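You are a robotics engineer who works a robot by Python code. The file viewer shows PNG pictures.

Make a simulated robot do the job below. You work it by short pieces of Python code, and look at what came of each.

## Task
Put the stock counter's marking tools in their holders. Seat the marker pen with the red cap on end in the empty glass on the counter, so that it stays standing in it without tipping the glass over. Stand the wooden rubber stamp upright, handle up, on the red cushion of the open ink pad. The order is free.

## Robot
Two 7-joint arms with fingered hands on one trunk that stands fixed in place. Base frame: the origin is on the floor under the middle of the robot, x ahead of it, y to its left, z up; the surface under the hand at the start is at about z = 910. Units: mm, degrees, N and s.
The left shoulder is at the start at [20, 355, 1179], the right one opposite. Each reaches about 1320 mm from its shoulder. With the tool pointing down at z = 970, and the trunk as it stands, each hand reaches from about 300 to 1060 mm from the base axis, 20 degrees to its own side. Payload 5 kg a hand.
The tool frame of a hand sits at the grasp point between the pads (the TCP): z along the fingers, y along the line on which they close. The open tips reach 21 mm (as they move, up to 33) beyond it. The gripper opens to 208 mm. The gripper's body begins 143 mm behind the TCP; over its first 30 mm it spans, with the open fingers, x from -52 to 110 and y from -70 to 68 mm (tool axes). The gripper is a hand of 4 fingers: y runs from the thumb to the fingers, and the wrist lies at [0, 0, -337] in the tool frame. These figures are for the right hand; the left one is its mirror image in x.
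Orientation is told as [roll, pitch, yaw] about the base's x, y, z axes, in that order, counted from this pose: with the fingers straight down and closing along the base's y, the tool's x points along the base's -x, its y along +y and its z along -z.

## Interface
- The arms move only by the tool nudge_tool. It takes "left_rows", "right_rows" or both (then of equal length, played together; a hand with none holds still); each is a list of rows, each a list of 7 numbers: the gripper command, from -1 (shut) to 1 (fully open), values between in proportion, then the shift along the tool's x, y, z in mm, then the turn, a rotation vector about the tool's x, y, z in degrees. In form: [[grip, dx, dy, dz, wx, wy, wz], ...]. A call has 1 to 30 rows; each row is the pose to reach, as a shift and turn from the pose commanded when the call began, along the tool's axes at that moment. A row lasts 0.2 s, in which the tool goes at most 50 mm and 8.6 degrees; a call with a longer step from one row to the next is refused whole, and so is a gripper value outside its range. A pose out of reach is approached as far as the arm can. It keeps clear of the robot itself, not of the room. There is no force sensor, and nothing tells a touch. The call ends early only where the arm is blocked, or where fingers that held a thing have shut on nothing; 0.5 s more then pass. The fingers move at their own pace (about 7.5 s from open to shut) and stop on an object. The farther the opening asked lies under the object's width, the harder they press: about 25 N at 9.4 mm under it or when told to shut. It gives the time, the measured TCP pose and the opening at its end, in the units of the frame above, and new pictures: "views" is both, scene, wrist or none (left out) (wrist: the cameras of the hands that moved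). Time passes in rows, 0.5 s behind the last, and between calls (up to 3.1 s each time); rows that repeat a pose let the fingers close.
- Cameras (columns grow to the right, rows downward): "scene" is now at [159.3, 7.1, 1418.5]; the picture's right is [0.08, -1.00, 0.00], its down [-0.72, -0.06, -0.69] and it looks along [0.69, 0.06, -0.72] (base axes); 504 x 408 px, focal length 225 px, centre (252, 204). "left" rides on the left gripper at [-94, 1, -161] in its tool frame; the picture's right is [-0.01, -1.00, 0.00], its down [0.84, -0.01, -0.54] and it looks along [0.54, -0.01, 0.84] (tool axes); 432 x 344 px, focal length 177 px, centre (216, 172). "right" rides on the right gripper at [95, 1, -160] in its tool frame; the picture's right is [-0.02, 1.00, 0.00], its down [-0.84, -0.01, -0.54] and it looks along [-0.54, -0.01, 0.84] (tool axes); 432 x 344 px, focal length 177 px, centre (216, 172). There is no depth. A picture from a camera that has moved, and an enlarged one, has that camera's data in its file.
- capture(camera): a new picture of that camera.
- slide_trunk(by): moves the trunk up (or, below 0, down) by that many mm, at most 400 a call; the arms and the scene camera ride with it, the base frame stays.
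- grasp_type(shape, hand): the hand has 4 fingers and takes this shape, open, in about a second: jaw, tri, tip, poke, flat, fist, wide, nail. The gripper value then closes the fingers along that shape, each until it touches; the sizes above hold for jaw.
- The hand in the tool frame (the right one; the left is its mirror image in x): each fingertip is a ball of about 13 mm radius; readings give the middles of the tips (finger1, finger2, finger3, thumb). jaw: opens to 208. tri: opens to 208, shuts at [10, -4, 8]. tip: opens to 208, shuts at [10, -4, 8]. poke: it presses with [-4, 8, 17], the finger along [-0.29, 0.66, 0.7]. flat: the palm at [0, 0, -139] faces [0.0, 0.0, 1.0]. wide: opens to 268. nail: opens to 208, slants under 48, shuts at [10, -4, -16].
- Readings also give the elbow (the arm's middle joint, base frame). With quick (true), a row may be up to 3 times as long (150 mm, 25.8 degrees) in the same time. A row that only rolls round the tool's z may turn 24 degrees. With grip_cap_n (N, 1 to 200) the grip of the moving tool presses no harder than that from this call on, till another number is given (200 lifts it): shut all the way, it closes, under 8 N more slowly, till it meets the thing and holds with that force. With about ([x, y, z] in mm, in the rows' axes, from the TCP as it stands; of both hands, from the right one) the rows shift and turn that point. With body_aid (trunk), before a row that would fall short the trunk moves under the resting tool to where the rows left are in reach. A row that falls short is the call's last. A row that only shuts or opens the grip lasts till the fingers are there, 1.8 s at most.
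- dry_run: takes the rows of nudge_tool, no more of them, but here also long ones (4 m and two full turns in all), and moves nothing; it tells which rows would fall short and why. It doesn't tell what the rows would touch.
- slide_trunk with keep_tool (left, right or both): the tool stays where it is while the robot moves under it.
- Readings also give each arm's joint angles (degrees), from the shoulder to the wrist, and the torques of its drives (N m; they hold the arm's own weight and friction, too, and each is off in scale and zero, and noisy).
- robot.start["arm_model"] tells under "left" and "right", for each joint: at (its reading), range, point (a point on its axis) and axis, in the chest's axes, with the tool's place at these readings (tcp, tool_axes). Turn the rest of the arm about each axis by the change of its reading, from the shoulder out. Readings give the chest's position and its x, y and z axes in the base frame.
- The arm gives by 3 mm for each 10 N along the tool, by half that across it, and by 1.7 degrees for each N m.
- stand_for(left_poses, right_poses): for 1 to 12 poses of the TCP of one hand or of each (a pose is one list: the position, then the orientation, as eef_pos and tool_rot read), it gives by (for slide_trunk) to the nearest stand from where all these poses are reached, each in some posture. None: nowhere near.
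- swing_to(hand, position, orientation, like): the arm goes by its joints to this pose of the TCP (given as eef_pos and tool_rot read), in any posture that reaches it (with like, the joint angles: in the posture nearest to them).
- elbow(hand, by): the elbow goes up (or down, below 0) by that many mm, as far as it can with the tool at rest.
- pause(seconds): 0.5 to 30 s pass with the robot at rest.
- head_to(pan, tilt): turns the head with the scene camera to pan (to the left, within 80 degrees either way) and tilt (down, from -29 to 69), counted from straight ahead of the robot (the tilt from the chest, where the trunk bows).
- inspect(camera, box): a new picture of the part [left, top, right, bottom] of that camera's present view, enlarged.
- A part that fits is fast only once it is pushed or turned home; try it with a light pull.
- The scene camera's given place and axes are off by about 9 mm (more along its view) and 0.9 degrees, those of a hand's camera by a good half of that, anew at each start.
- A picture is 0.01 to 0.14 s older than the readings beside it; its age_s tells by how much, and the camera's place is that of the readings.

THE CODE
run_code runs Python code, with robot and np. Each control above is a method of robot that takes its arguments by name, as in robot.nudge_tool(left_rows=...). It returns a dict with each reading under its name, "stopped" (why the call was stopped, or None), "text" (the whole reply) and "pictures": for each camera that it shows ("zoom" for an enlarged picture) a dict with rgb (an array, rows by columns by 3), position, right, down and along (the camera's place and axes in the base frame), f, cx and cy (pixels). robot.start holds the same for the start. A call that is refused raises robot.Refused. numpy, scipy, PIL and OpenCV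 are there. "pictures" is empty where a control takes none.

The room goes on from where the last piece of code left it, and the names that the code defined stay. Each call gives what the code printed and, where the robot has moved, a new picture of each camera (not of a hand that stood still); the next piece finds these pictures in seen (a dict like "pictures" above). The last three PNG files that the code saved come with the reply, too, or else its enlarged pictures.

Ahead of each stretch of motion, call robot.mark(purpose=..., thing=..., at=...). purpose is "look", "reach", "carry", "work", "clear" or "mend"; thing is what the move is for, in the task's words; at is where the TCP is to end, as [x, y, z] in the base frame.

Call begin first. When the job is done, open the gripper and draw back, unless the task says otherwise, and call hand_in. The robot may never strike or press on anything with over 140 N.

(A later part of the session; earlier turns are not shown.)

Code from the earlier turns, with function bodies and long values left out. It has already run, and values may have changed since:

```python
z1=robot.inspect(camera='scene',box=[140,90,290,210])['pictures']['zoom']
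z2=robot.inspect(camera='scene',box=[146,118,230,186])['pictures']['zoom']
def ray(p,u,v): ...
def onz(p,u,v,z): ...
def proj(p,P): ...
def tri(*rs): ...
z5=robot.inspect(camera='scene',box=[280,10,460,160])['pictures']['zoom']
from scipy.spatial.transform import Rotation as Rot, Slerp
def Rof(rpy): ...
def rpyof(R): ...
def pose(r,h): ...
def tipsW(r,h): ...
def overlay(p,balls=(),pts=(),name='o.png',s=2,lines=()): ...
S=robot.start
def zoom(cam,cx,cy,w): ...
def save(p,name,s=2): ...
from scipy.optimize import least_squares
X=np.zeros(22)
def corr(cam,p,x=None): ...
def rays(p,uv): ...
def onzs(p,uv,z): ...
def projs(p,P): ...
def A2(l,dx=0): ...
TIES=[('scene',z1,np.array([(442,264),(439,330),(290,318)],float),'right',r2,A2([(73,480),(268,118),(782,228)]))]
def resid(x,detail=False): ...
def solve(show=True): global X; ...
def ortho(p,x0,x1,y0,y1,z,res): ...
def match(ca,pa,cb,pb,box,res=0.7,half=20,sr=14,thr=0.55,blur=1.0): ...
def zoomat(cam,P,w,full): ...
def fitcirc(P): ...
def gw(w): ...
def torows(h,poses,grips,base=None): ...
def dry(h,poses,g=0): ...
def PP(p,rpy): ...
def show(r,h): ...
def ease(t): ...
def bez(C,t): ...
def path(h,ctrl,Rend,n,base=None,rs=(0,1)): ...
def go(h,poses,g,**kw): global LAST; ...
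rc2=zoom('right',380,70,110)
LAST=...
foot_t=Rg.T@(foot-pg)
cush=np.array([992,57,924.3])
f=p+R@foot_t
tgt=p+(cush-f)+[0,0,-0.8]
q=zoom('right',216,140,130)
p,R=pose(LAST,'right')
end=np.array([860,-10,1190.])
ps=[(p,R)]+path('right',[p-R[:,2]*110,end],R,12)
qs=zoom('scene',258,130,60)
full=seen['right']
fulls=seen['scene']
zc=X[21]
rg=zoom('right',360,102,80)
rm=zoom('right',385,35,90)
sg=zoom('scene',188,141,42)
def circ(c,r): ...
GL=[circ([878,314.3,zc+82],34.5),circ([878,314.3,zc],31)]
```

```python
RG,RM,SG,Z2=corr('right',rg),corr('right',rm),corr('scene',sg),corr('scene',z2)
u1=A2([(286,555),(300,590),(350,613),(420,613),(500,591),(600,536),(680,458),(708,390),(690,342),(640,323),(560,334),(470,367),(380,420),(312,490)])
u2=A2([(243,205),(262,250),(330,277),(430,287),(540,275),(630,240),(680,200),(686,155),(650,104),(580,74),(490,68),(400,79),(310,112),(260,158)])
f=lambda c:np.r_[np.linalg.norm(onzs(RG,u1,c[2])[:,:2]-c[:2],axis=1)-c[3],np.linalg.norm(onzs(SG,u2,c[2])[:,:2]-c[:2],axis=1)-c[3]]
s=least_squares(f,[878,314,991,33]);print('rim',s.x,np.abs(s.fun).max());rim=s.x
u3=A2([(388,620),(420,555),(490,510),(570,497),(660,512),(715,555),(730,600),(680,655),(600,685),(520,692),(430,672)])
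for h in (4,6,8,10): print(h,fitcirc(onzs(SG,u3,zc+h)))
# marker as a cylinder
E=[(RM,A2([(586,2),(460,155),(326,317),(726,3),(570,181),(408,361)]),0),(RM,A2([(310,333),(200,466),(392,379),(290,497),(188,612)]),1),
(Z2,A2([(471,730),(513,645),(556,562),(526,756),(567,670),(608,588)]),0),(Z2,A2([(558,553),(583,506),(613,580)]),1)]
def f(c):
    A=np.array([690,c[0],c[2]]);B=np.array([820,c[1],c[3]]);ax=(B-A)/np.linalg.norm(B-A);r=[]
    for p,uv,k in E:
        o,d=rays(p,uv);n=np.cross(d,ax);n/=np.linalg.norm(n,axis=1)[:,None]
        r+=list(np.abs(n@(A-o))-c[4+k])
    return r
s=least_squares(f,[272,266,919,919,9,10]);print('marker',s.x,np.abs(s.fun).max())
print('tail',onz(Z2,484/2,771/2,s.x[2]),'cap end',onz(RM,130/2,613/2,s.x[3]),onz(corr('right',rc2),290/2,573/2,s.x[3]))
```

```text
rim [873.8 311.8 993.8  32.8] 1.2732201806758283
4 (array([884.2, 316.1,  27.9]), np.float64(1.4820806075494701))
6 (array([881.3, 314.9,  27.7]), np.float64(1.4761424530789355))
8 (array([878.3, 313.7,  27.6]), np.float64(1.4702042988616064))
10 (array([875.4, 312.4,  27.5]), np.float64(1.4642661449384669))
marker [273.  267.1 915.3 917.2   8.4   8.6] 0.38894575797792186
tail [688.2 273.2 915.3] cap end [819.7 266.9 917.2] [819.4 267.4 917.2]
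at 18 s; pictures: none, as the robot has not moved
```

```python
AM=S['arm_model'];CH=np.array(LAST['chest position']);CA=np.array(LAST['chest axes']).T
def fk(h,q):
    m=AM[h];R=np.eye(3);t=np.zeros(3);pts=[]
    for i in range(7):
        a=np.array(m['axis'][i]);a=a/np.linalg.norm(a);c=np.array(m['point'][i])
        pts.append(CH+CA@(R@c+t))
        Ri=Rot.from_rotvec(a*np.radians(q[i]-m['at'][i])).as_matrix()
        t=R@(c-Ri@c)+t;R=R@Ri
    return CH+CA@(R@np.array(m['tcp'])+t),CA@R@np.array(m['tool_axes']).T,pts
print(fk('right',LAST['right_joint angles'])[0],LAST['right_eef_pos'])
def ik(h,P,Q,q0,marg=3):
    rg_=np.array(AM[h]['range']);lo,hi=rg_[:,0]+marg,rg_[:,1]-marg
    def f(q):
        p,R,_=fk(h,q);return np.r_[p-P,5*np.degrees(Rot.from_matrix(Q.T@R).as_rotvec()),0.02*(q-q0)]
    s=least_squares(f,np.clip(q0,lo+.01,hi-.01),bounds=(lo,hi),max_nfev=60);return s.x,np.linalg.norm(s.fun[:6])
q0=np.array(LAST['left_joint angles'])
gpl=np.array([29.4,0,8])
for th in (45,55):
    Rk=Rof([0,-th,-2.4]);Pk=np.array([705,271,923])-Rk@gpl
    qk,e=ik('left',Pk,Rk,q0);print('pick',th,qk,round(e,1),fk('left',qk)[2][3])
    for yaw in (0,45,70,90,110,130,150):
        for lam in (0,20):
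            Rq=Rof([0,(90-th)-lam,yaw]);out=[]
            for hh in (114,205):
                d=Rq@Rk.T@np.array([1,-0.042,0]);pin=np.array([875,312.5,960])-d*(hh-40)
                q,e=ik('left',pin-Rq@gpl,Rq,qk);out.append(round(e,1))
            print('  yaw',yaw,'lam',lam,out,q)
print('down pick',ik('left',np.array([784,268,931]),Rof([0,0,-2.4]),q0))
# finger geometry
k1=zoom('scene',290,55,84);k2=zoom('right',216,160,220);save(k1,'a.png');save(k2,'b.png',3)
```

```text
[ 858.3   -6.2 1189.4] [858.4, -5.0, 1190.3]
pick 45 [ -52.9  137.    48.7  131.9 -129.6   60.2    9.8] 0.0 [ 346.8  681.7 1395.8]
  yaw 0 lam 0 [np.float64(221.3), np.float64(223.0)] [-63.  144.   67.2  64.6 -46.3  99.9 -55.7]
  yaw 0 lam 20 [np.float64(141.4), np.float64(126.8)] [-63.  144.   72.1  70.2 -56.2  97.7 -54.3]
  yaw 45 lam 0 [np.float64(129.1), np.float64(126.2)] [-63.  144.   57.1  56.1 -23.6  91.9 -23.9]
  yaw 45 lam 20 [np.float64(86.9), np.float64(80.6)] [-63.  144.   68.5  66.1 -44.9  89.3 -14.8]
  yaw 70 lam 0 [np.float64(60.6), np.float64(55.5)] [-63.  144.   53.6  54.4 -16.9  86.3  -8.3]
  yaw 70 lam 20 [np.float64(46.8), np.float64(48.2)] [-63.  144.   67.9  65.8 -43.8  83.6   7.5]
  yaw 90 lam 0 [np.float64(2.0), np.float64(0.0)] [-63.  142.8  54.4  56.  -17.6  80.1   6.4]
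  yaw 90 lam 20 [np.float64(14.2), np.float64(22.9)] [-63.  144.   68.5  66.8 -46.3  79.1  26.8]
  yaw 110 lam 0 [np.float64(0.0), np.float64(0.0)] [-63.  130.1  66.4  77.6 -37.8  61.5  35.6]
  yaw 110 lam 20 [np.float64(0.0), np.float64(1.5)] [-63.  144.   70.   68.9 -52.5  75.3  48.6]
  yaw 130 lam 0 [np.float64(0.0), np.float64(0.0)] [-60.7 124.2  68.5  93.8 -60.1  48.9  70.3]
  yaw 130 lam 20 [np.float64(0.0), np.float64(0.0)] [-61.9 141.8  70.9  76.2 -62.1  70.1  74.2]
  yaw 150 lam 0 [np.float64(0.0), np.float64(0.0)] [-54.8 124.9  63.7 105.2 -85.6  45.5 111.6]
  yaw 150 lam 20 [np.float64(0.0), np.float64(0.0)] [-57.8 142.4  66.2  81.4 -69.   66.3  99.6]
pick 55 [ -58.2  135.2   49.3  137.3 -147.4   68.    18.8] 0.0 [ 356.1  694.2 1359.3]
  yaw 0 lam 0 [np.float64(188.9), np.float64(192.1)] [-63.  144.   69.9  66.1 -52.1  96.8 -56.5]
  yaw 0 lam 20 [np.float64(108.5), np.float64(95.5)] [-63.  144.   74.5  72.4 -61.8  95.1 -53.4]
  yaw 45 lam 0 [np.float64(110.9), np.float64(111.0)] [-63.  144.   62.7  58.1 -34.8  90.8 -21.8]
  yaw 45 lam 20 [np.float64(73.1), np.float64(70.5)] [-63.  144.   72.8  70.2 -55.4  89.  -10.8]
  yaw 70 lam 0 [np.float64(52.0), np.float64(51.0)] [-63.  144.   60.6  56.4 -30.6  86.5  -2.9]
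  yaw 70 lam 20 [np.float64(47.5), np.float64(53.2)] [-63.  144.   72.6  70.2 -55.3  85.   13.3]
  yaw 90 lam 0 [np.float64(2.3), np.float64(1.1)] [-63.  144.   61.1  56.6 -31.7  82.7  14. ]
  yaw 90 lam 20 [np.float64(27.5), np.float64(40.2)] [-63.  144.   72.8  70.9 -57.3  82.1  33.3]
  yaw 110 lam 0 [np.float64(0.0), np.float64(0.0)] [-63.  134.2  70.   74.6 -47.3  69.9  42.8]
  yaw 110 lam 20 [np.float64(10.8), np.float64(29.7)] [-63.  144.   73.5  72.3 -61.1  79.8  54.4]
  yaw 130 lam 0 [np.float64(0.0), np.float64(0.0)] [-63.  129.   74.7  88.4 -64.6  62.5  74.4]
  yaw 130 lam 20 [np.float64(0.1), np.float64(23.2)] [-63.  144.   74.3  74.1 -66.2  78.5  76.3]
  yaw 150 lam 0 [np.float64(0.0), np.float64(0.0)] [-59.8 129.   72.8  98.  -80.4  60.4 107.1]
  yaw 150 lam 20 [np.float64(0.0), np.float64(21.6)] [-63.  144.   75.1  76.3 -71.9  78.5  98.8]
down pick (array([-63. , 144. ,  61. ,  92.2, -68.9,  72.4, -43.9]), np.float64(35.34793858716922))
at 18 s; pictures: a.png, b.png
```

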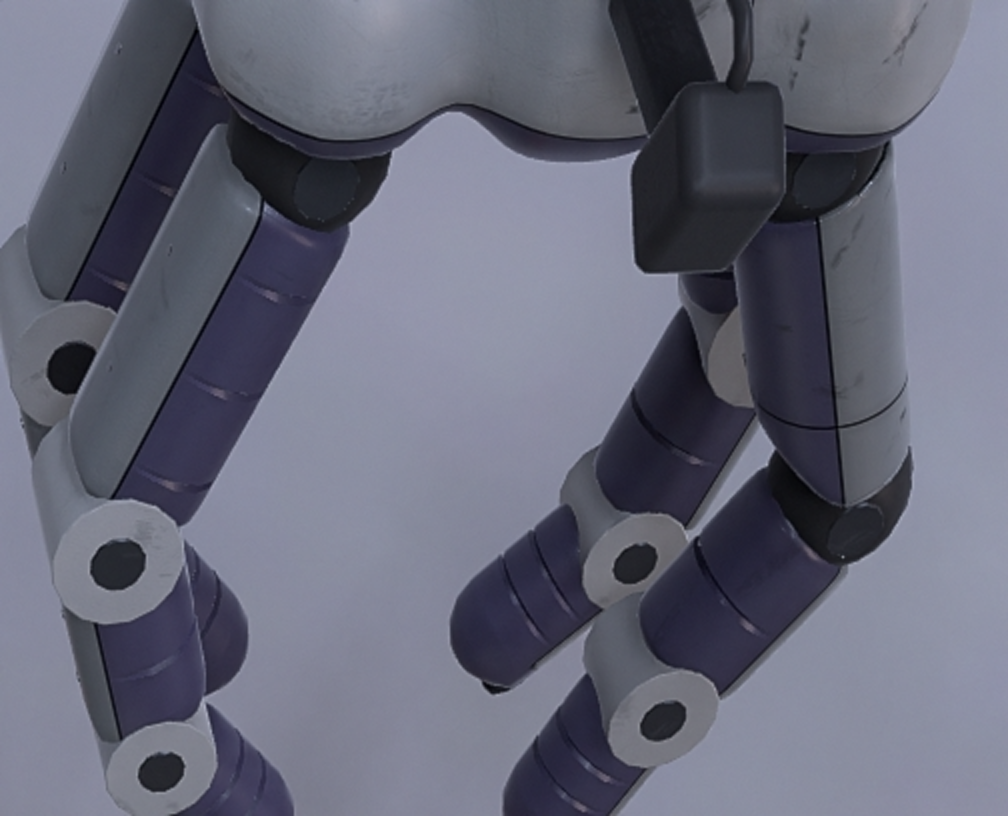

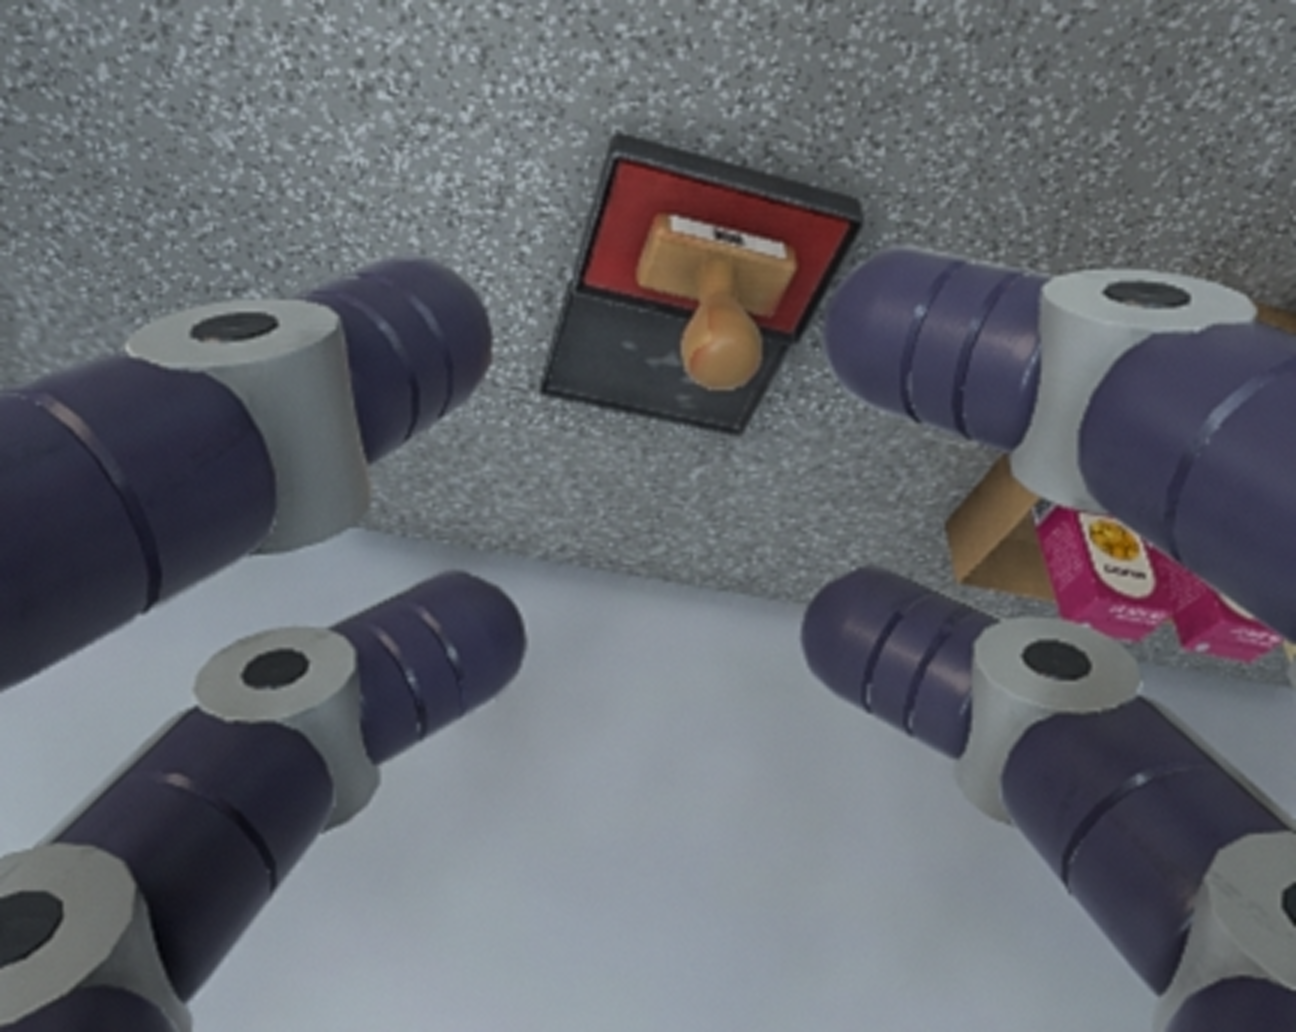

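```python
md=np.array([1,-0.041,0]);md/=np.linalg.norm(md)
tail=np.array([685.5,271.8,918.3]);pin0=tail+md*32;pin0[2]=923.3
gl=np.array([875,312.5,919.])
def cand(h,yaw0,gx,dyaw,lam,th=0):
    g=np.array([gx,0,8.]);Rk=Rof([0,-th,yaw0])
    Rm=Rot.from_euler('z',dyaw-2.4,degrees=True).as_matrix()@Rot.from_euler('y',90-lam,degrees=True).as_matrix()@Rot.from_euler('z',2.4,degrees=True).as_matrix()
    Rq=Rm@Rk;d=Rm@md;pin=gl+[0,0,40]-d*62
    sl=Slerp([0,1],Rot.from_matrix([Rk,Rq]));Rh=sl(0.5).as_matrix()
    return [(pin0+[0,0,60]-Rk@g,Rk),(pin0-Rk@g,Rk),(pin0+[0,0,100]-Rk@g,Rk),(np.array([770,290,1110])-Rh@g,Rh),(pin+[0,0,100]-Rq@g,Rq),(pin-Rq@g,Rq)]
def track(h,ps,q,n=6):
    cur=pose(LAST,h);out=[]
    for P,Q in ps:
        sl=Slerp([0,1],Rot.from_matrix([cur[1],Q]));em=0
        for t in np.linspace(0,1,n+1)[1:]:
            q,e=ik(h,cur[0]+(P-cur[0])*t,sl(t).as_matrix(),q,2);em=max(em,e)
        cur=(P,Q);print('    ',q,round(em,1),'elbow',fk(h,q)[2][3],'wrist',fk(h,q)[2][5])
for a in [('left',-2.4,-29,90,25),('left',-2.4,-29,90,0),('left',177.6,29,90,0),('left',177.6,29,115,0),('right',-2.4,-29,-90,0),('right',-2.4,-29,-110,0)]:
    ps=cand(*a);print(a)
    print('  ',robot.dry_run(**{a[0]+'_rows':torows(a[0],ps,0)})['text'].split('\n')[0])
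    track(a[0],ps,np.array(LAST[a[0]+'_joint angles']))
```

```text
('left', -2.4, -29, 90, 25)
   every row is in reach
     [-54.2 145.   58.   99.5 -62.7  77.1 -39.3] 0.0 elbow [ 384.4  621.4 1417.2] wrist [ 688.5  271.7 1328.4]
     [-57.7 145.   56.2 101.2 -66.1  72.7 -37.8] 0.0 elbow [ 398.2  621.9 1393.9] wrist [ 688.5  271.7 1268.4]
     [-52.6 145.   59.8  97.9 -60.9  80.4 -40.1] 0.0 elbow [ 377.   620.9 1428.8] wrist [ 688.5  271.7 1368.4]
     [-60.5 143.8  63.5  67.4 -30.4  92.1 -24. ] 0.0 elbow [ 402.6  629.1 1376.5] wrist [ 839.1  452.7 1407.8]
     [-64.  145.   45.3  54.9  10.2  80.5  -6.1] 1.1 elbow [ 419.7  625.6 1344.7] wrist [ 886.4  586.6 1287.3]
     [-64.  145.   35.   62.3  17.9  73.3 -16.7] 14.3 elbow [ 419.   629.7 1339.6] wrist [ 865.4  586.3 1193.1]
('left', -2.4, -29, 90, 0)
   left hand would fall short: row 5, 6 (row 5: joint 1, 2 at its end (1 is at the shoulder); short by 81.0 mm and 37.0 degrees; another posture of the arm reaches the last pose; with body_aid the robot looks for a place from which the rows are in reach)
     [-54.2 145.   58.   99.5 -62.7  77.1 -39.3] 0.0 elbow [ 384.4  621.4 1417.2] wrist [ 688.5  271.7 1328.4]
     [-57.7 145.   56.2 101.2 -66.1  72.7 -37.8] 0.0 elbow [ 398.2  621.9 1393.9] wrist [ 688.5  271.7 1268.4]
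     [-52.6 145.   59.8  97.9 -60.9  80.4 -40.1] 0.0 elbow [ 377.   620.9 1428.8] wrist [ 688.5  271.7 1368.4]
     [-64.  144.6  60.   59.6 -17.3  97.1 -34.4] 0.0 elbow [ 417.9  623.5 1352.3] wrist [ 874.8  506.2 1359.4]
     [-64.  145.   25.4  58.9  46.9  88.4 -24.8] 23.1 elbow [ 417.6  634.1 1335.4] wrist [ 856.3  656.8 1163.1]
     [-64.  145.   18.8  66.5  50.   83.3 -34.4] 51.7 elbow [ 416.2  637.4 1332.9] wrist [ 821.   654.6 1090.9]
('left', 177.6, 29, 90, 0)
   left hand would fall short: row 4, 5, 6 (row 4: joint 1, 7 at its end (1 is at the shoulder); short by 14.0 mm and 36.0 degrees; another posture of the arm reaches the last pose; with body_aid the robot looks for a place from which the rows are in reach)
     [-54.2 145.   58.   99.5 -62.7  77.1 140.7] 0.0 elbow [ 384.4  621.4 1417.2] wrist [ 688.5  271.7 1328.4]
     [-57.7 145.   56.2 101.2 -66.1  72.7 142.2] 0.0 elbow [ 398.3  621.9 1393.8] wrist [ 688.5  271.7 1268.4]
     [-52.6 145.   59.8  97.9 -61.   80.5 139.9] 0.0 elbow [ 377.   620.9 1428.7] wrist [ 688.5  271.7 1368.4]
     [-64.  144.7  60.   59.6 -17.3  97.1 145.6] 0.0 elbow [ 417.9  623.5 1352.3] wrist [ 874.9  506.2 1359.4]
     [-64.  145.   25.4  58.9  46.9  88.4 155.2] 23.2 elbow [ 417.6  634.1 1335.4] wrist [ 856.3  656.8 1163.1]
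     [-64.  145.   18.8  66.5  50.   83.3 145.6] 51.8 elbow [ 416.2  637.4 1332.9] wrist [ 821.   654.6 1090.9]
('left', 177.6, 29, 115, 0)
   left hand would fall short: row 4, 5, 6 (row 4: joint 1, 7 at its end (1 is at the shoulder); short by 10.0 mm and 26.0 degrees; another posture of the arm reaches the last pose; with body_aid the robot looks for a place from which the rows are in reach)
     [-54.2 145.   58.   99.5 -62.7  77.1 140.7] 0.0 elbow [ 384.4  621.4 1417.2] wrist [ 688.5  271.7 1328.4]
     [-57.7 145.   56.2 101.2 -66.1  72.7 142.2] 0.0 elbow [ 398.3  621.9 1393.8] wrist [ 688.5  271.7 1268.4]
     [-52.6 145.   59.8  97.9 -61.   80.5 139.9] 0.0 elbow [ 377.   620.9 1428.7] wrist [ 688.5  271.7 1368.4]
     [-64.  133.3  66.7  74.8 -22.7  80.5 155.1] 0.0 elbow [ 362.1  702.6 1329.5] wrist [ 804.2  538.7 1348.6]
     [-64.  124.7  47.   84.7  34.5  49.3 154.5] 0.0 elbow [ 311.2  758.5 1292.9] wrist [ 742.5  631.1 1150. ]
     [-64.  132.7  30.   82.8  52.8  58.3 137.4] 0.0 elbow [ 356.2  717.  1307.1] wrist [ 742.5  631.1 1050. ]
('right', -2.4, -29, -90, 0)
   right hand would fall short: row 1, 2, 3, 4 (row 1: the arm would meet the robot's body; short by 44.0 mm and 3.0 degrees; another posture of the arm reaches the last pose; with body_aid the robot looks for a place from which the rows are in reach)
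     [104.8 -20.1 -94.1  46.7 -73.7  92.8 159.1] 0.0 elbow [ 470.3 -145.3 1294.7] wrist [ 688.5  271.7 1328.4]
     [101.2 -19.4 -96.4  49.4 -75.5  89.2 160.5] 0.0 elbow [ 479.6 -151.3 1265.3] wrist [ 688.5  271.7 1268.4]
     [107.2 -21.  -92.7  44.  -72.6  95.4 157.8] 0.0 elbow [ 461.8 -138.4 1313.3] wrist [ 688.5  271.7 1368.4]
     [ 106.9   -9.3 -104.    36.3  -21.1   77.7  170. ] 0.0 elbow [ 497.7 -237.3 1314. ] wrist [ 856.4   65.8 1359.4]
     [  93.9    5.  -102.1   55.6   19.3   38.7  167.9] 0.0 elbow [ 529.5 -363.9 1205.1] wrist [ 860.5  -32.3 1150. ]
     [  86.7    4.  -101.7   53.    18.5   40.2  161.9] 0.0 elbow [ 528.8 -355.2 1141.4] wrist [ 860.5  -32.3 1050. ]
('right', -2.4, -29, -110, 0)
   right hand would fall short: row 1, 2, 3, 4 (row 1: the arm would meet the robot's body; short by 44.0 mm and 3.0 degrees; another posture of the arm reaches the last pose; with body_aid the robot looks for a place from which the rows are in reach)
     [104.8 -20.1 -94.1  46.7 -73.7  92.8 159.1] 0.0 elbow [ 470.3 -145.3 1294.7] wrist [ 688.5  271.7 1328.4]
     [101.2 -19.4 -96.4  49.4 -75.5  89.2 160.5] 0.0 elbow [ 479.6 -151.3 1265.3] wrist [ 688.5  271.7 1268.4]
     [107.2 -21.  -92.7  44.  -72.6  95.4 157.8] 0.0 elbow [ 461.8 -138.4 1313.3] wrist [ 688.5  271.7 1368.4]
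     [ 116.9   -2.2 -118.3   58.4   -6.3   54.3  170. ] 0.0 elbow [ 480.6 -303.1 1392.5] wrist [ 798.6   43.  1351. ]
     [ 87.1  11.9 -89.   78.9  12.    0.7 165.1] 0.0 elbow [ 524.9 -424.6 1153.4] wrist [ 743.4   -6.5 1150. ]
     [ 76.8  11.2 -85.2  76.9   7.2   2.5 159.7] 0.0 elbow [ 513.5 -418.2 1065.7] wrist [ 743.4   -6.5 1050. ]
at 18 s; pictures: scene
```

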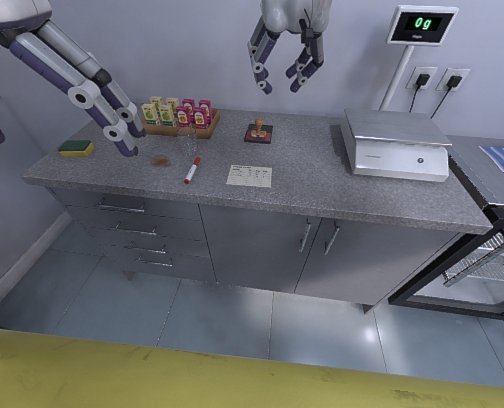

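```python
Z5=corr('scene',z5);p,R=pose(S,'right')
def intool(pic,uv,p,R,axis,val):
    o,d=ray(pic,*uv);o=R.T@(o-p);d=R.T@d;return o+d*(val-o[axis])/d[axis]
K1=corr('scene',k1);p2,R2=pose(LAST,'right')
def tr(uv1,uv2):
    o,d=ray(Z5,uv1[0]/2,uv1[1]/2);o2,d2=ray(K1,uv2[0]/2,uv2[1]/2)
    return tri((R.T@(o-p),R.T@d),(R2.T@(o2-p2),R2.T@d2))
for a,b in [((683,367),(683,200)),((732,345),(786,195)),((675,315),(680,85)),((722,305),(780,85)),((645,395),(635,270)),((692,385),(745,268))]: print(tr(a,b))
print([intool(Z5,(u/2,v/2),p,R,1,0) for u,v in [(707,356),(700,310),(668,391)]])
print('sponge',onzs(corr('scene',S['pictures']['scene']),[(62,157),(90,157),(94,147)],zc))
pin0=tail+md*20;pin0[2]=923.3
def cand2(dyaw,yaw0=-2.4,gx=-29):
    g=np.array([gx,0,8.]);Rk=Rof([0,0,yaw0])
    Rq=Rot.from_euler('zyz',[2.4,90,dyaw],degrees=True).as_matrix()@Rk
    pin=gl+[0,0,114]
    sl=Slerp([0,1],Rot.from_matrix([Rk,Rq]))
    out=[(pin0+[0,0,60]-Rk@g,Rk),(pin0-Rk@g,Rk),(pin0+[0,0,60]-Rk@g,Rk)]
    for t in (.2,.4,.6,.8,1):
        Q=sl(t).as_matrix();out.append((bez([pin0+[0,0,60],[705,290,1150],pin+[0,0,105]],t)-Q@g,Q))
    return out+[(pin-Rq@g,Rq)]
for dy in (105,115,125,135):
    ps=cand2(dy);print(dy,robot.dry_run(left_rows=torows('left',ps,0))['text'].split('\n')[0])
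    ps2=cand2(dy,177.6,29);print('   180:',robot.dry_run(left_rows=torows('left',ps2,0))['text'].split('\n')[0])
track('left',cand2(120),np.array(LAST['left_joint angles']),3)
save(zoom('scene',80,130,160),'a.png')
```

```text
(array([ 107.6,    5.1, -176.9]), [np.float64(1.2063560084783465), np.float64(1.2063560084784135)])
(array([ 113.3,   -7.6, -183.4]), [np.float64(1.3657547868488462), np.float64(1.3657547868489004)])
(array([  97.1,    7.5, -189.1]), [np.float64(0.14264280538715685), np.float64(0.14264280538718443)])
(array([ 100.6,   -6.9, -192.1]), [np.float64(1.3238890340887035), np.float64(1.3238890340887204)])
(array([ 104.1,   10. , -165.3]), [np.float64(0.6806431495942503), np.float64(0.6806431495942875)])
(array([ 104.7,   -7.7, -167.2]), [np.float64(2.394738545454154), np.float64(2.3947385454541337)])
[array([ 111.8,    0. , -180.6]), array([  98.2,    0. , -190.9]), array([ 100.7,    0. , -165.8])]
sponge [[782.7 775.7 909.5]
 [794.2 673.6 909.5]
 [859.1 696.6 909.5]]
105 every row is in reach
   180: left hand would fall short: row 4, 5, 6, 7, 8, 9 (row 4: joint 1, 7 at its end (1 is at the shoulder); short by 7.0 mm and 37.0 degrees; another posture of the arm reaches the last pose; with body_aid the robot looks for a place from which the rows are in reach)
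115 every row is in reach
   180: left hand would fall short: row 4, 5, 6, 7, 8, 9 (row 4: joint 1, 7 at its end (1 is at the shoulder); short by 7.0 mm and 35.0 degrees; another posture of the arm reaches the last pose; with body_aid the robot looks for a place from which the rows are in reach)
125 every row is in reach
   180: left hand would fall short: row 4, 5, 6, 7, 8, 9 (row 4: joint 1, 7 at its end (1 is at the shoulder); short by 7.0 mm and 33.0 degrees; another posture of the arm reaches the last pose; with body_aid the robot looks for a place from which the rows are in reach)
135 every row is in reach
   180: left hand would fall short: row 4, 5, 6, 7, 8, 9 (row 4: joint 1, 7 at its end (1 is at the shoulder); short by 6.0 mm and 31.0 degrees; another posture of the arm reaches the last pose; with body_aid the robot looks for a place from which the rows are in reach)
     [-52.2 145.   55.9 101.4 -61.6  75.5 -39. ] 0.0 elbow [ 376.2  622.  1428.7] wrist [ 676.5  272.2 1328.4]
     [-55.8 145.   54.2 103.1 -65.2  71.3 -37.3] 0.0 elbow [ 391.4  622.5 1404.9] wrist [ 676.5  272.2 1268.4]
     [-52.5 144.9  56.2 101.4 -61.8  75.8 -38.8] 0.0 elbow [ 376.7  623.  1426.9] wrist [ 676.5  272.2 1328.4]
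     [-54.8 137.9  60.2  91.5 -44.6  78.7 -35. ] 0.0 elbow [ 356.5  672.9 1394.1] wrist [ 730.7  386.4 1371.4]
     [-58.5 131.6  62.8  85.  -29.8  76.6 -27.4] 0.0 elbow [ 337.6  714.2 1354.1] wrist [ 757.   498.2 1361.2]
     [-63.  125.3  64.6  83.6 -16.2  68.  -18.7] 0.0 elbow [ 313.2  751.7 1310.3] wrist [ 753.9  583.2 1310.7]
     [-64.  120.8  59.4  87.    2.7  52.8 -15.9] 0.0 elbow [ 286.5  776.5 1288.1] wrist [ 730.2  623.4 1239.1]
     [-64.  119.5  52.5  92.9  33.4  36.1 -25.7] 0.0 elbow [ 278.   783.8 1279.8] wrist [ 702.5  611.4 1167. ]
     [-64.  125.6  37.4  91.2  52.7  44.7 -45.9] 0.0 elbow [ 315.7  755.9 1290.4] wrist [ 702.4  611.4 1062. ]
at 18 s; pictures: scene, a.png
```

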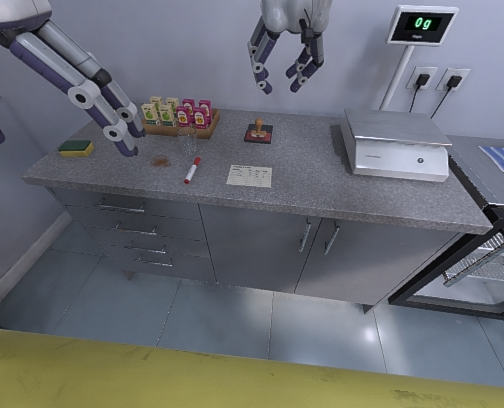

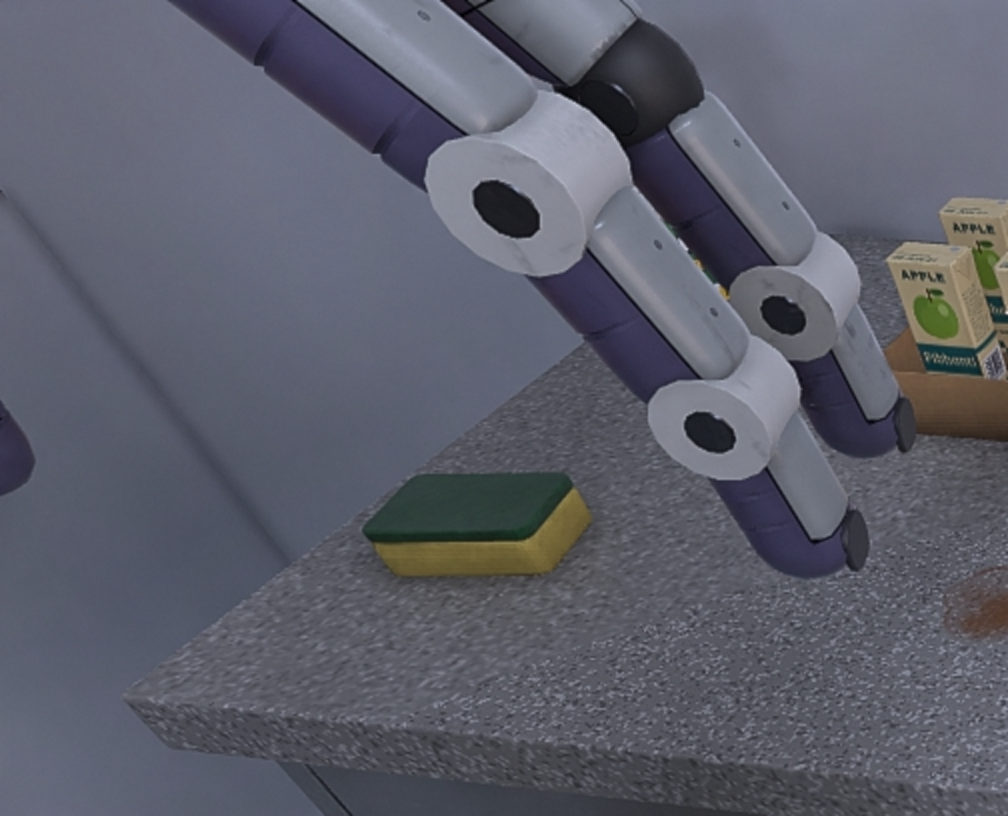

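```python
gL=np.array([-29,0,8.]);Rk=Rof([0,0,-2.4]);Pk=pin0-Rk@gL;print(Pk)
robot.mark(purpose='reach',thing='marker pen with the red cap',at=list(map(float,Pk)))
ps=path('left',[Pk+[-15,5,200],Pk+[0,0,50]],Rk,26)
full_plan=ps[3::4]+[ps[-1]]+cand2(115)[1:]
d=robot.dry_run(left_rows=torows('left',ps,0))['text'];d2=robot.dry_run(left_rows=torows('left',full_plan,0))['text'];print(d,d2)
if 'every row' in d and 'every row' in d2:
    go('left',ps,gw(36))
```

```text
[676.5 272.2 931.3]
every row is in reach
left fingertips at the last pose, as now bent (base frame): [[712.0, 388.0, 973.0], [654.0, 390.0, 973.0], [643.0, 157.0, 973.0], [701.0, 154.0, 973.0]] every row is in reach
left fingertips at the last pose, as now bent (base frame): [[770.0, 263.0, 1032.0], [770.0, 263.0, 1090.0], [982.0, 361.0, 1091.0], [982.0, 361.0, 1033.0]]
t 24.1 stopped None
  eef_pos [677.9, 271.9, 981.1]
  tool_rot [-0.1, 0.1, -2.4]
  width 35.8
  fingertips [[-28.9, 30.7, 8.0], [28.9, 29.9, 8.5], [29.0, -29.9, 7.7], [-29.3, -31.0, 7.8]]
  joint angles [-53.1, 145.0, 55.8, 101.6, -62.3, 74.9, -38.5]
  joint torques [54.67, 8.41, 24.35, -10.99, -0.12, -0.21, 0.11]
  elbow [380.5, 622.9, 1425.9]
at 24 s; pictures: scene, left
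```

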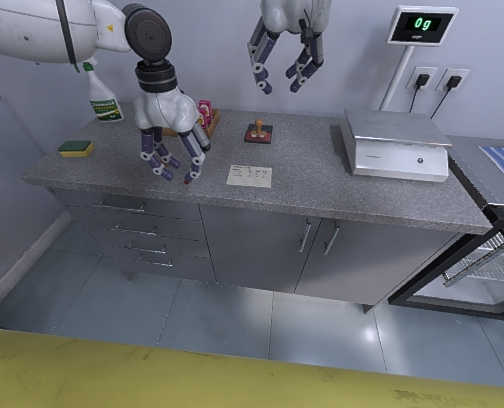

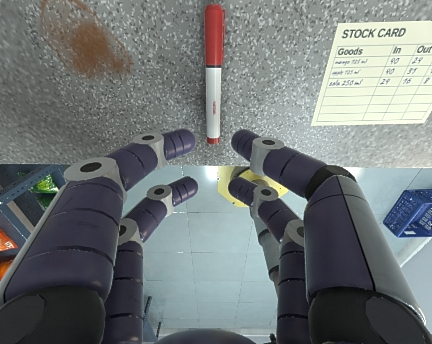

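```python
print('spray',onz(corr('scene',seen['scene']),110,120,zc))
l1=zoom('left',214,85,200);l2=zoom('left',300,80,180);l3=zoom('left',214,160,130)
for a,b in [(z1,l1),(z1,l2),(z2,l1)]:
    m=match('scene',a,'left',b,(600,860,100,400),half=14,sr=10)
    if m: TIES.append(m)
solve(False);zc=X[21]
L1=corr('left',l1)
side=np.array([-md[1],md[0],0])
overlay(L1,[(c,12.7) for c in tipsW(LAST,'left')],[tail,tail+134*md],lines=[[tail+s_*8.7*side,tail+134*md+s_*8.7*side] for s_ in(-1,1)],name='a.png',s=3)
overlay(corr('left',l3),[(c,12.7) for c in tipsW(LAST,'left')],[tail],name='b.png',s=3)
```

```text
spray [1079.4  750.9  909.5]
match 84 of 84 [-2.4 -0.1] [0.3 0.4]
match 67 of 67 [-2.2 -0.6] [0.2 0.4]
match 76 of 76 [-2.5 -0.1] [0.3 0.4]
[[-5.59 10.51 -2.14 -0.64  0.1  -1.09 -0.02]
 [-1.38  3.09 14.08  0.09 -0.34 -0.   -0.24]
 [ 4.02 -1.54 -1.27  0.36 -0.05  0.05 -0.04]] zc 910.6 +- 0.3 cost 31.8
at 24 s; pictures: a.png, b.png
```

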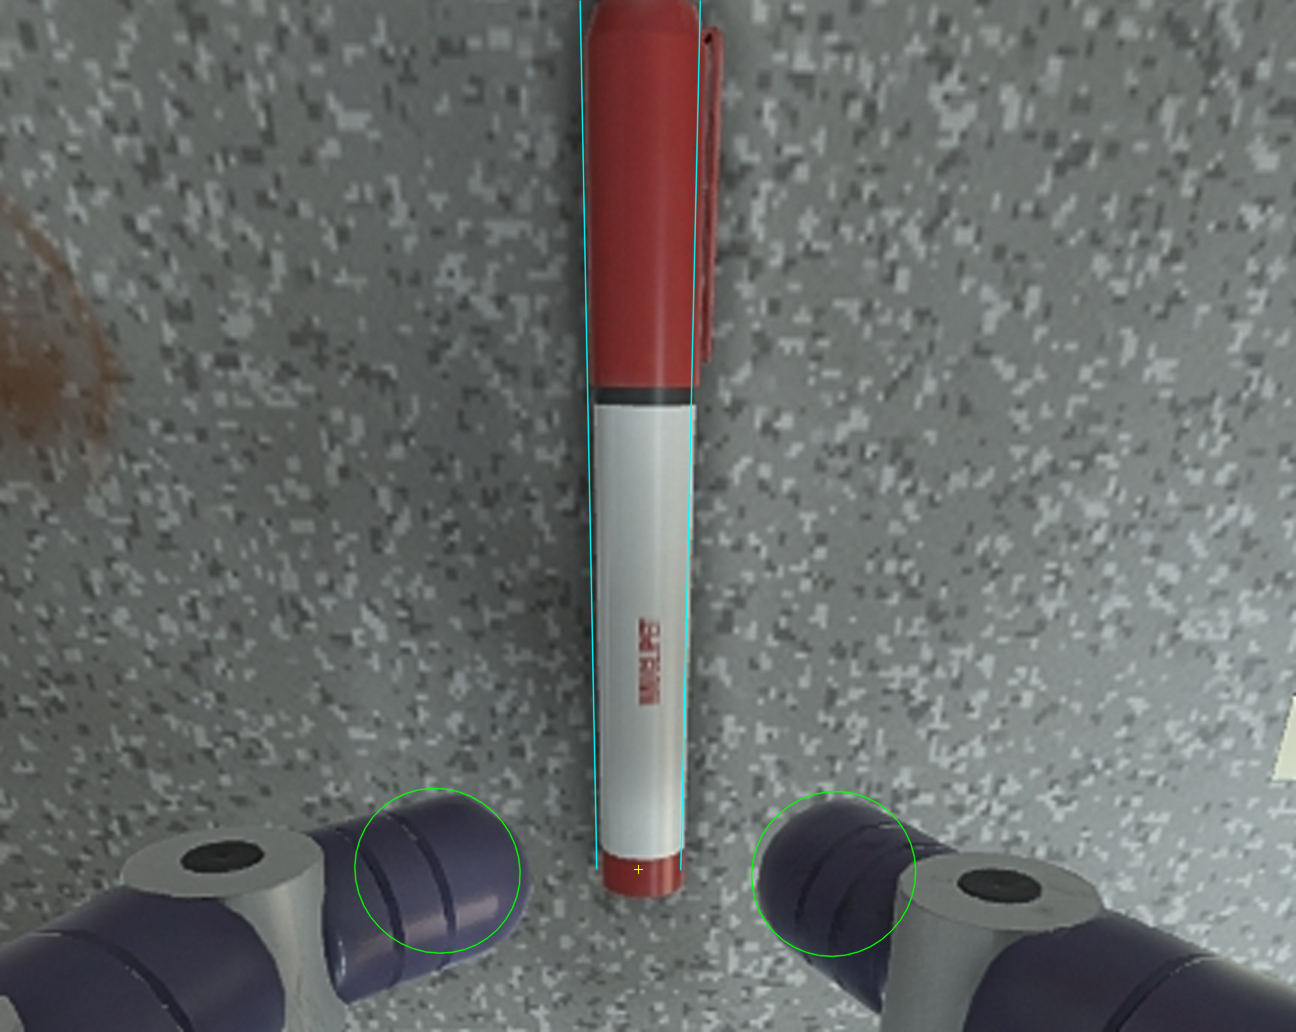

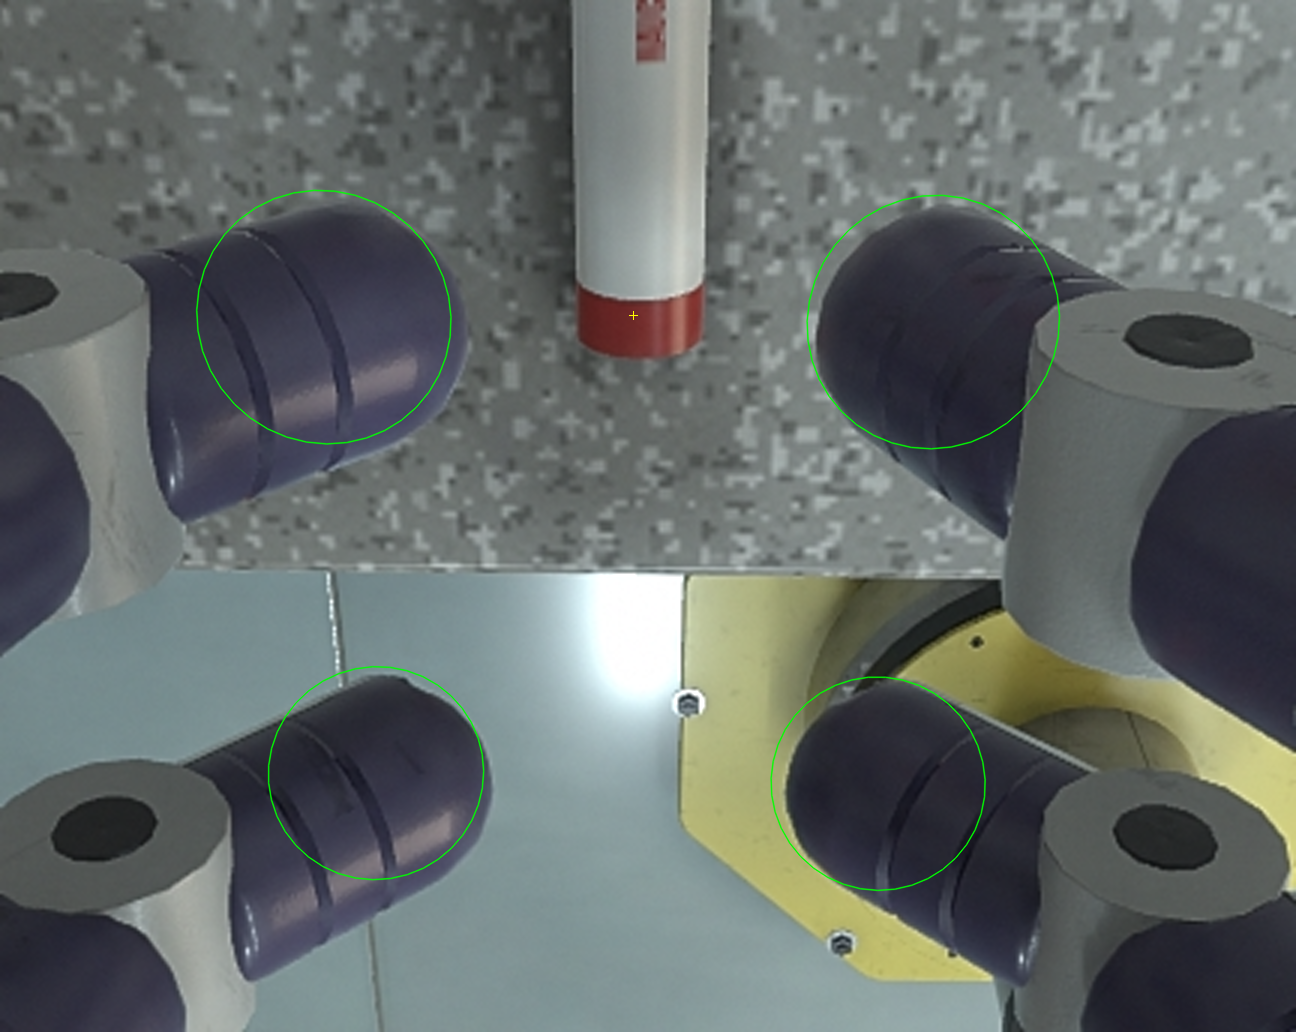

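```python
Pk=np.array([675.8,271.6,931.8])
go('left',path('left',[Pk],Rk,7),gw(30))
p,R=pose(LAST,'left');print(tipsW(LAST,'left'))
q=zoom('left',214,130,170);overlay(corr('left',q),[(c,12.7) for c in tipsW(LAST,'left')],[tail],name='a.png')
if abs(p[2]-931.5)<1.5 and abs(p[1]-Pk[1])<2.5:
    LAST=robot.nudge_tool(left_rows=[[-1,0,0,0,0,0,0]],grip_cap_n=15);show(LAST,'left')
    qL=zoom('left',214,130,170);overlay(corr('left',qL),[(c,12.7) for c in tipsW(LAST,'left')],[tail],name='b.png')
save(zoom('scene',186,178,70),'c.png')
```

```text
t 25.7 stopped None
  eef_pos [676.0, 270.0, 934.1]
  tool_rot [-0.2, 0.0, -2.4]
  width 29.6
  fingertips [[-28.8, 27.5, 7.8], [29.1, 28.0, 8.4], [29.4, -27.1, 7.9], [-30.0, -28.0, 8.2]]
  joint angles [-55.8, 145.0, 54.4, 103.2, -65.2, 71.3, -37.0]
  joint torques [50.3, 6.77, 21.58, -8.53, -0.49, -0.54, 0.15]
  elbow [393.1, 623.2, 1404.9]
[[705.9 296.2 926.2]
 [648.1 299.2 925.6]
 [645.5 244.1 926.3]
 [704.8 240.7 926. ]]
at 26 s; pictures: scene, left, a.png, c.png
```

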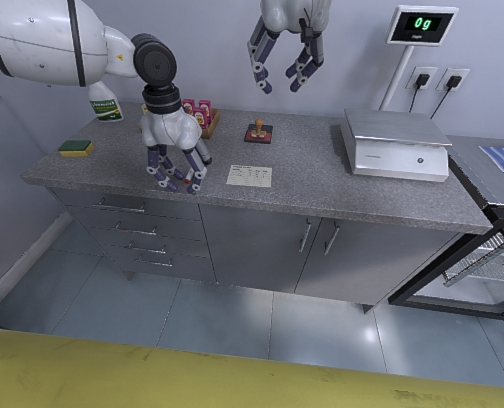

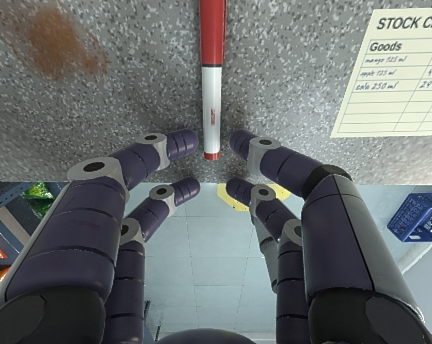

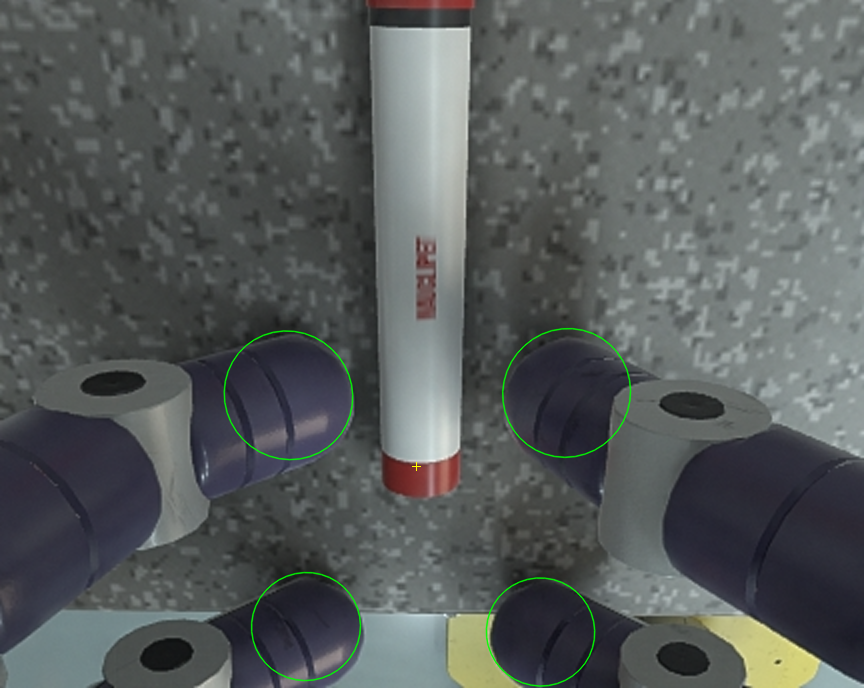

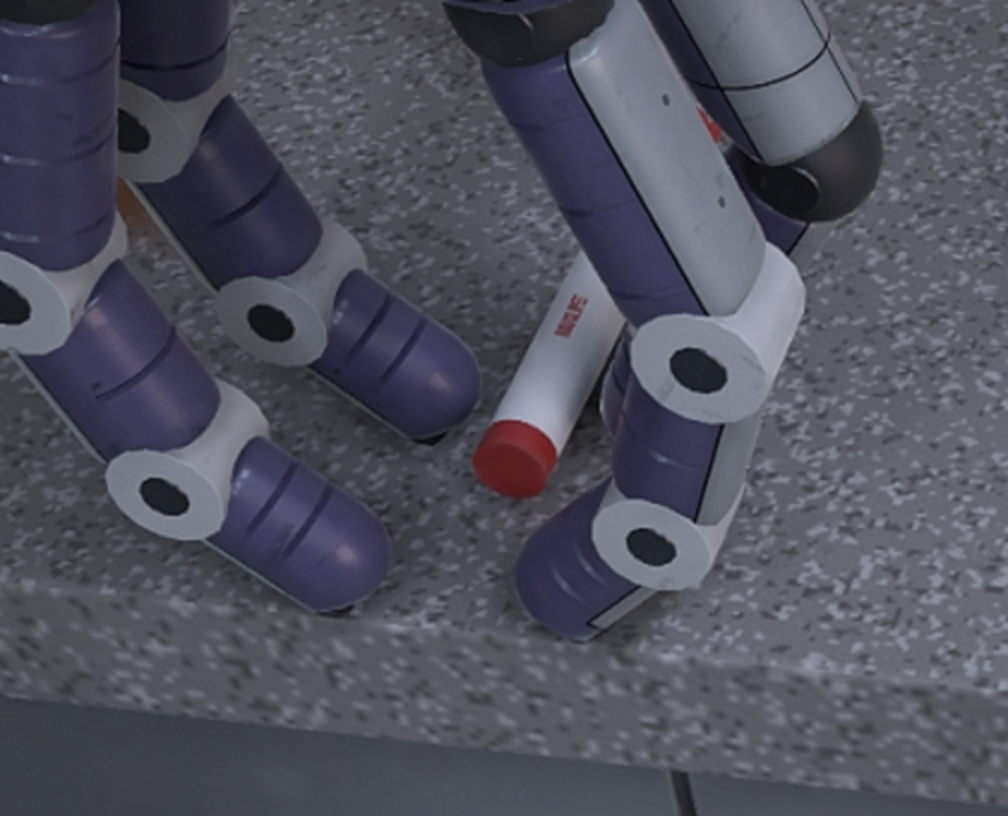

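```python
LAST=robot.nudge_tool(left_rows=[[-1,0,0,0,0,0,0]],grip_cap_n=14);show(LAST,'left')
qL=zoom('left',214,130,170);overlay(corr('left',qL),[(c,12.7) for c in tipsW(LAST,'left')],[tail],name='b.png')
save(zoom('scene',186,178,70),'c.png')
```

```text
t 27.6 stopped None
  eef_pos [674.9, 270.1, 931.7]
  tool_rot [-0.1, -0.4, -2.6]
  width 7.9
  fingertips [[-29.2, 16.4, 7.8], [29.7, 10.1, 6.8], [28.8, -10.3, 7.3], [-29.3, -17.2, 7.8]]
  joint angles [-55.6, 144.9, 54.3, 103.7, -65.6, 70.9, -36.8]
  joint torques [51.25, 6.84, 21.34, -9.21, -0.61, 0.5, 0.11]
  elbow [392.2, 624.6, 1405.3]
at 28 s; pictures: scene, left, b.png, c.png
```

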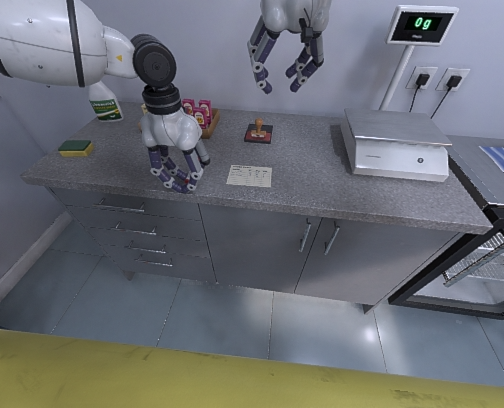

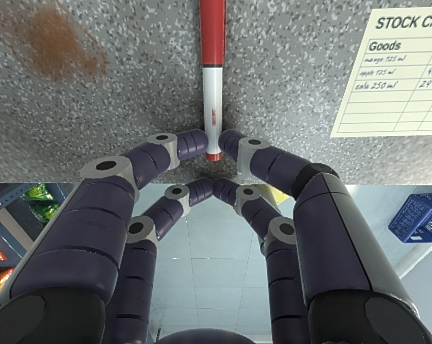

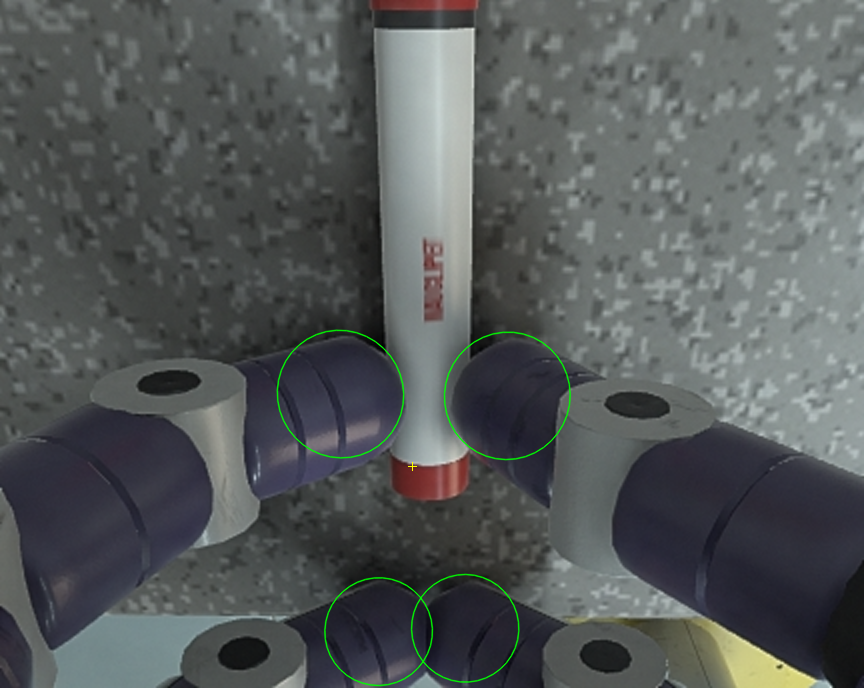

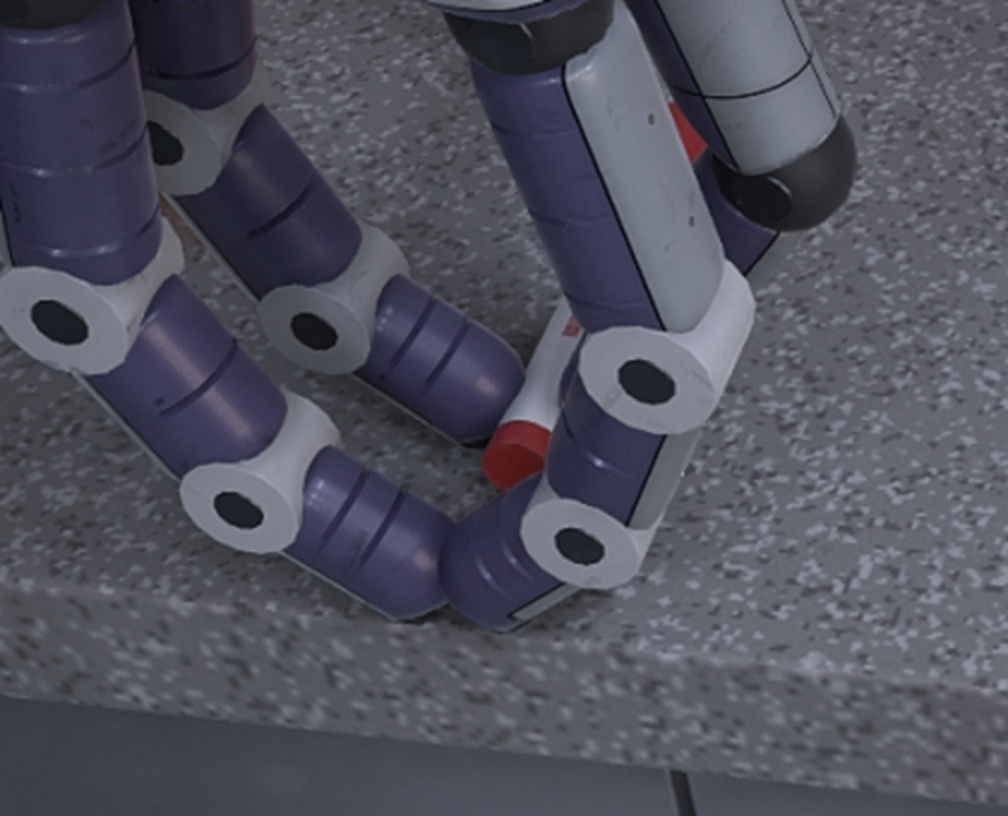

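```python
robot.mark(purpose='carry',thing='marker pen with the red cap',at=[869,326,1063])
p,R=pose(LAST,'left')
go('left',path('left',[p+[0,0,35]],R,6),-1)
qL2=zoom('left',214,130,170);save(qL2,'a.png')
save(zoom('scene',186,170,84),'b.png')
save(zoom('right',385,55,120),'c.png')
```

```text
t 29.3 stopped None
  eef_pos [675.2, 272.5, 966.0]
  tool_rot [0.3, -0.2, -2.5]
  width 7.2
  fingertips [[-29.2, 16.4, 7.8], [29.7, 10.1, 6.8], [28.8, -10.3, 7.3], [-29.3, -17.2, 7.8]]
  joint angles [-53.8, 144.7, 55.7, 102.7, -63.6, 74.0, -37.7]
  joint torques [53.73, 7.59, 24.5, -11.21, -0.13, -0.14, 0.11]
  elbow [383.9, 622.5, 1416.5]
at 29 s; pictures: scene, left, a.png, b.png, c.png
```

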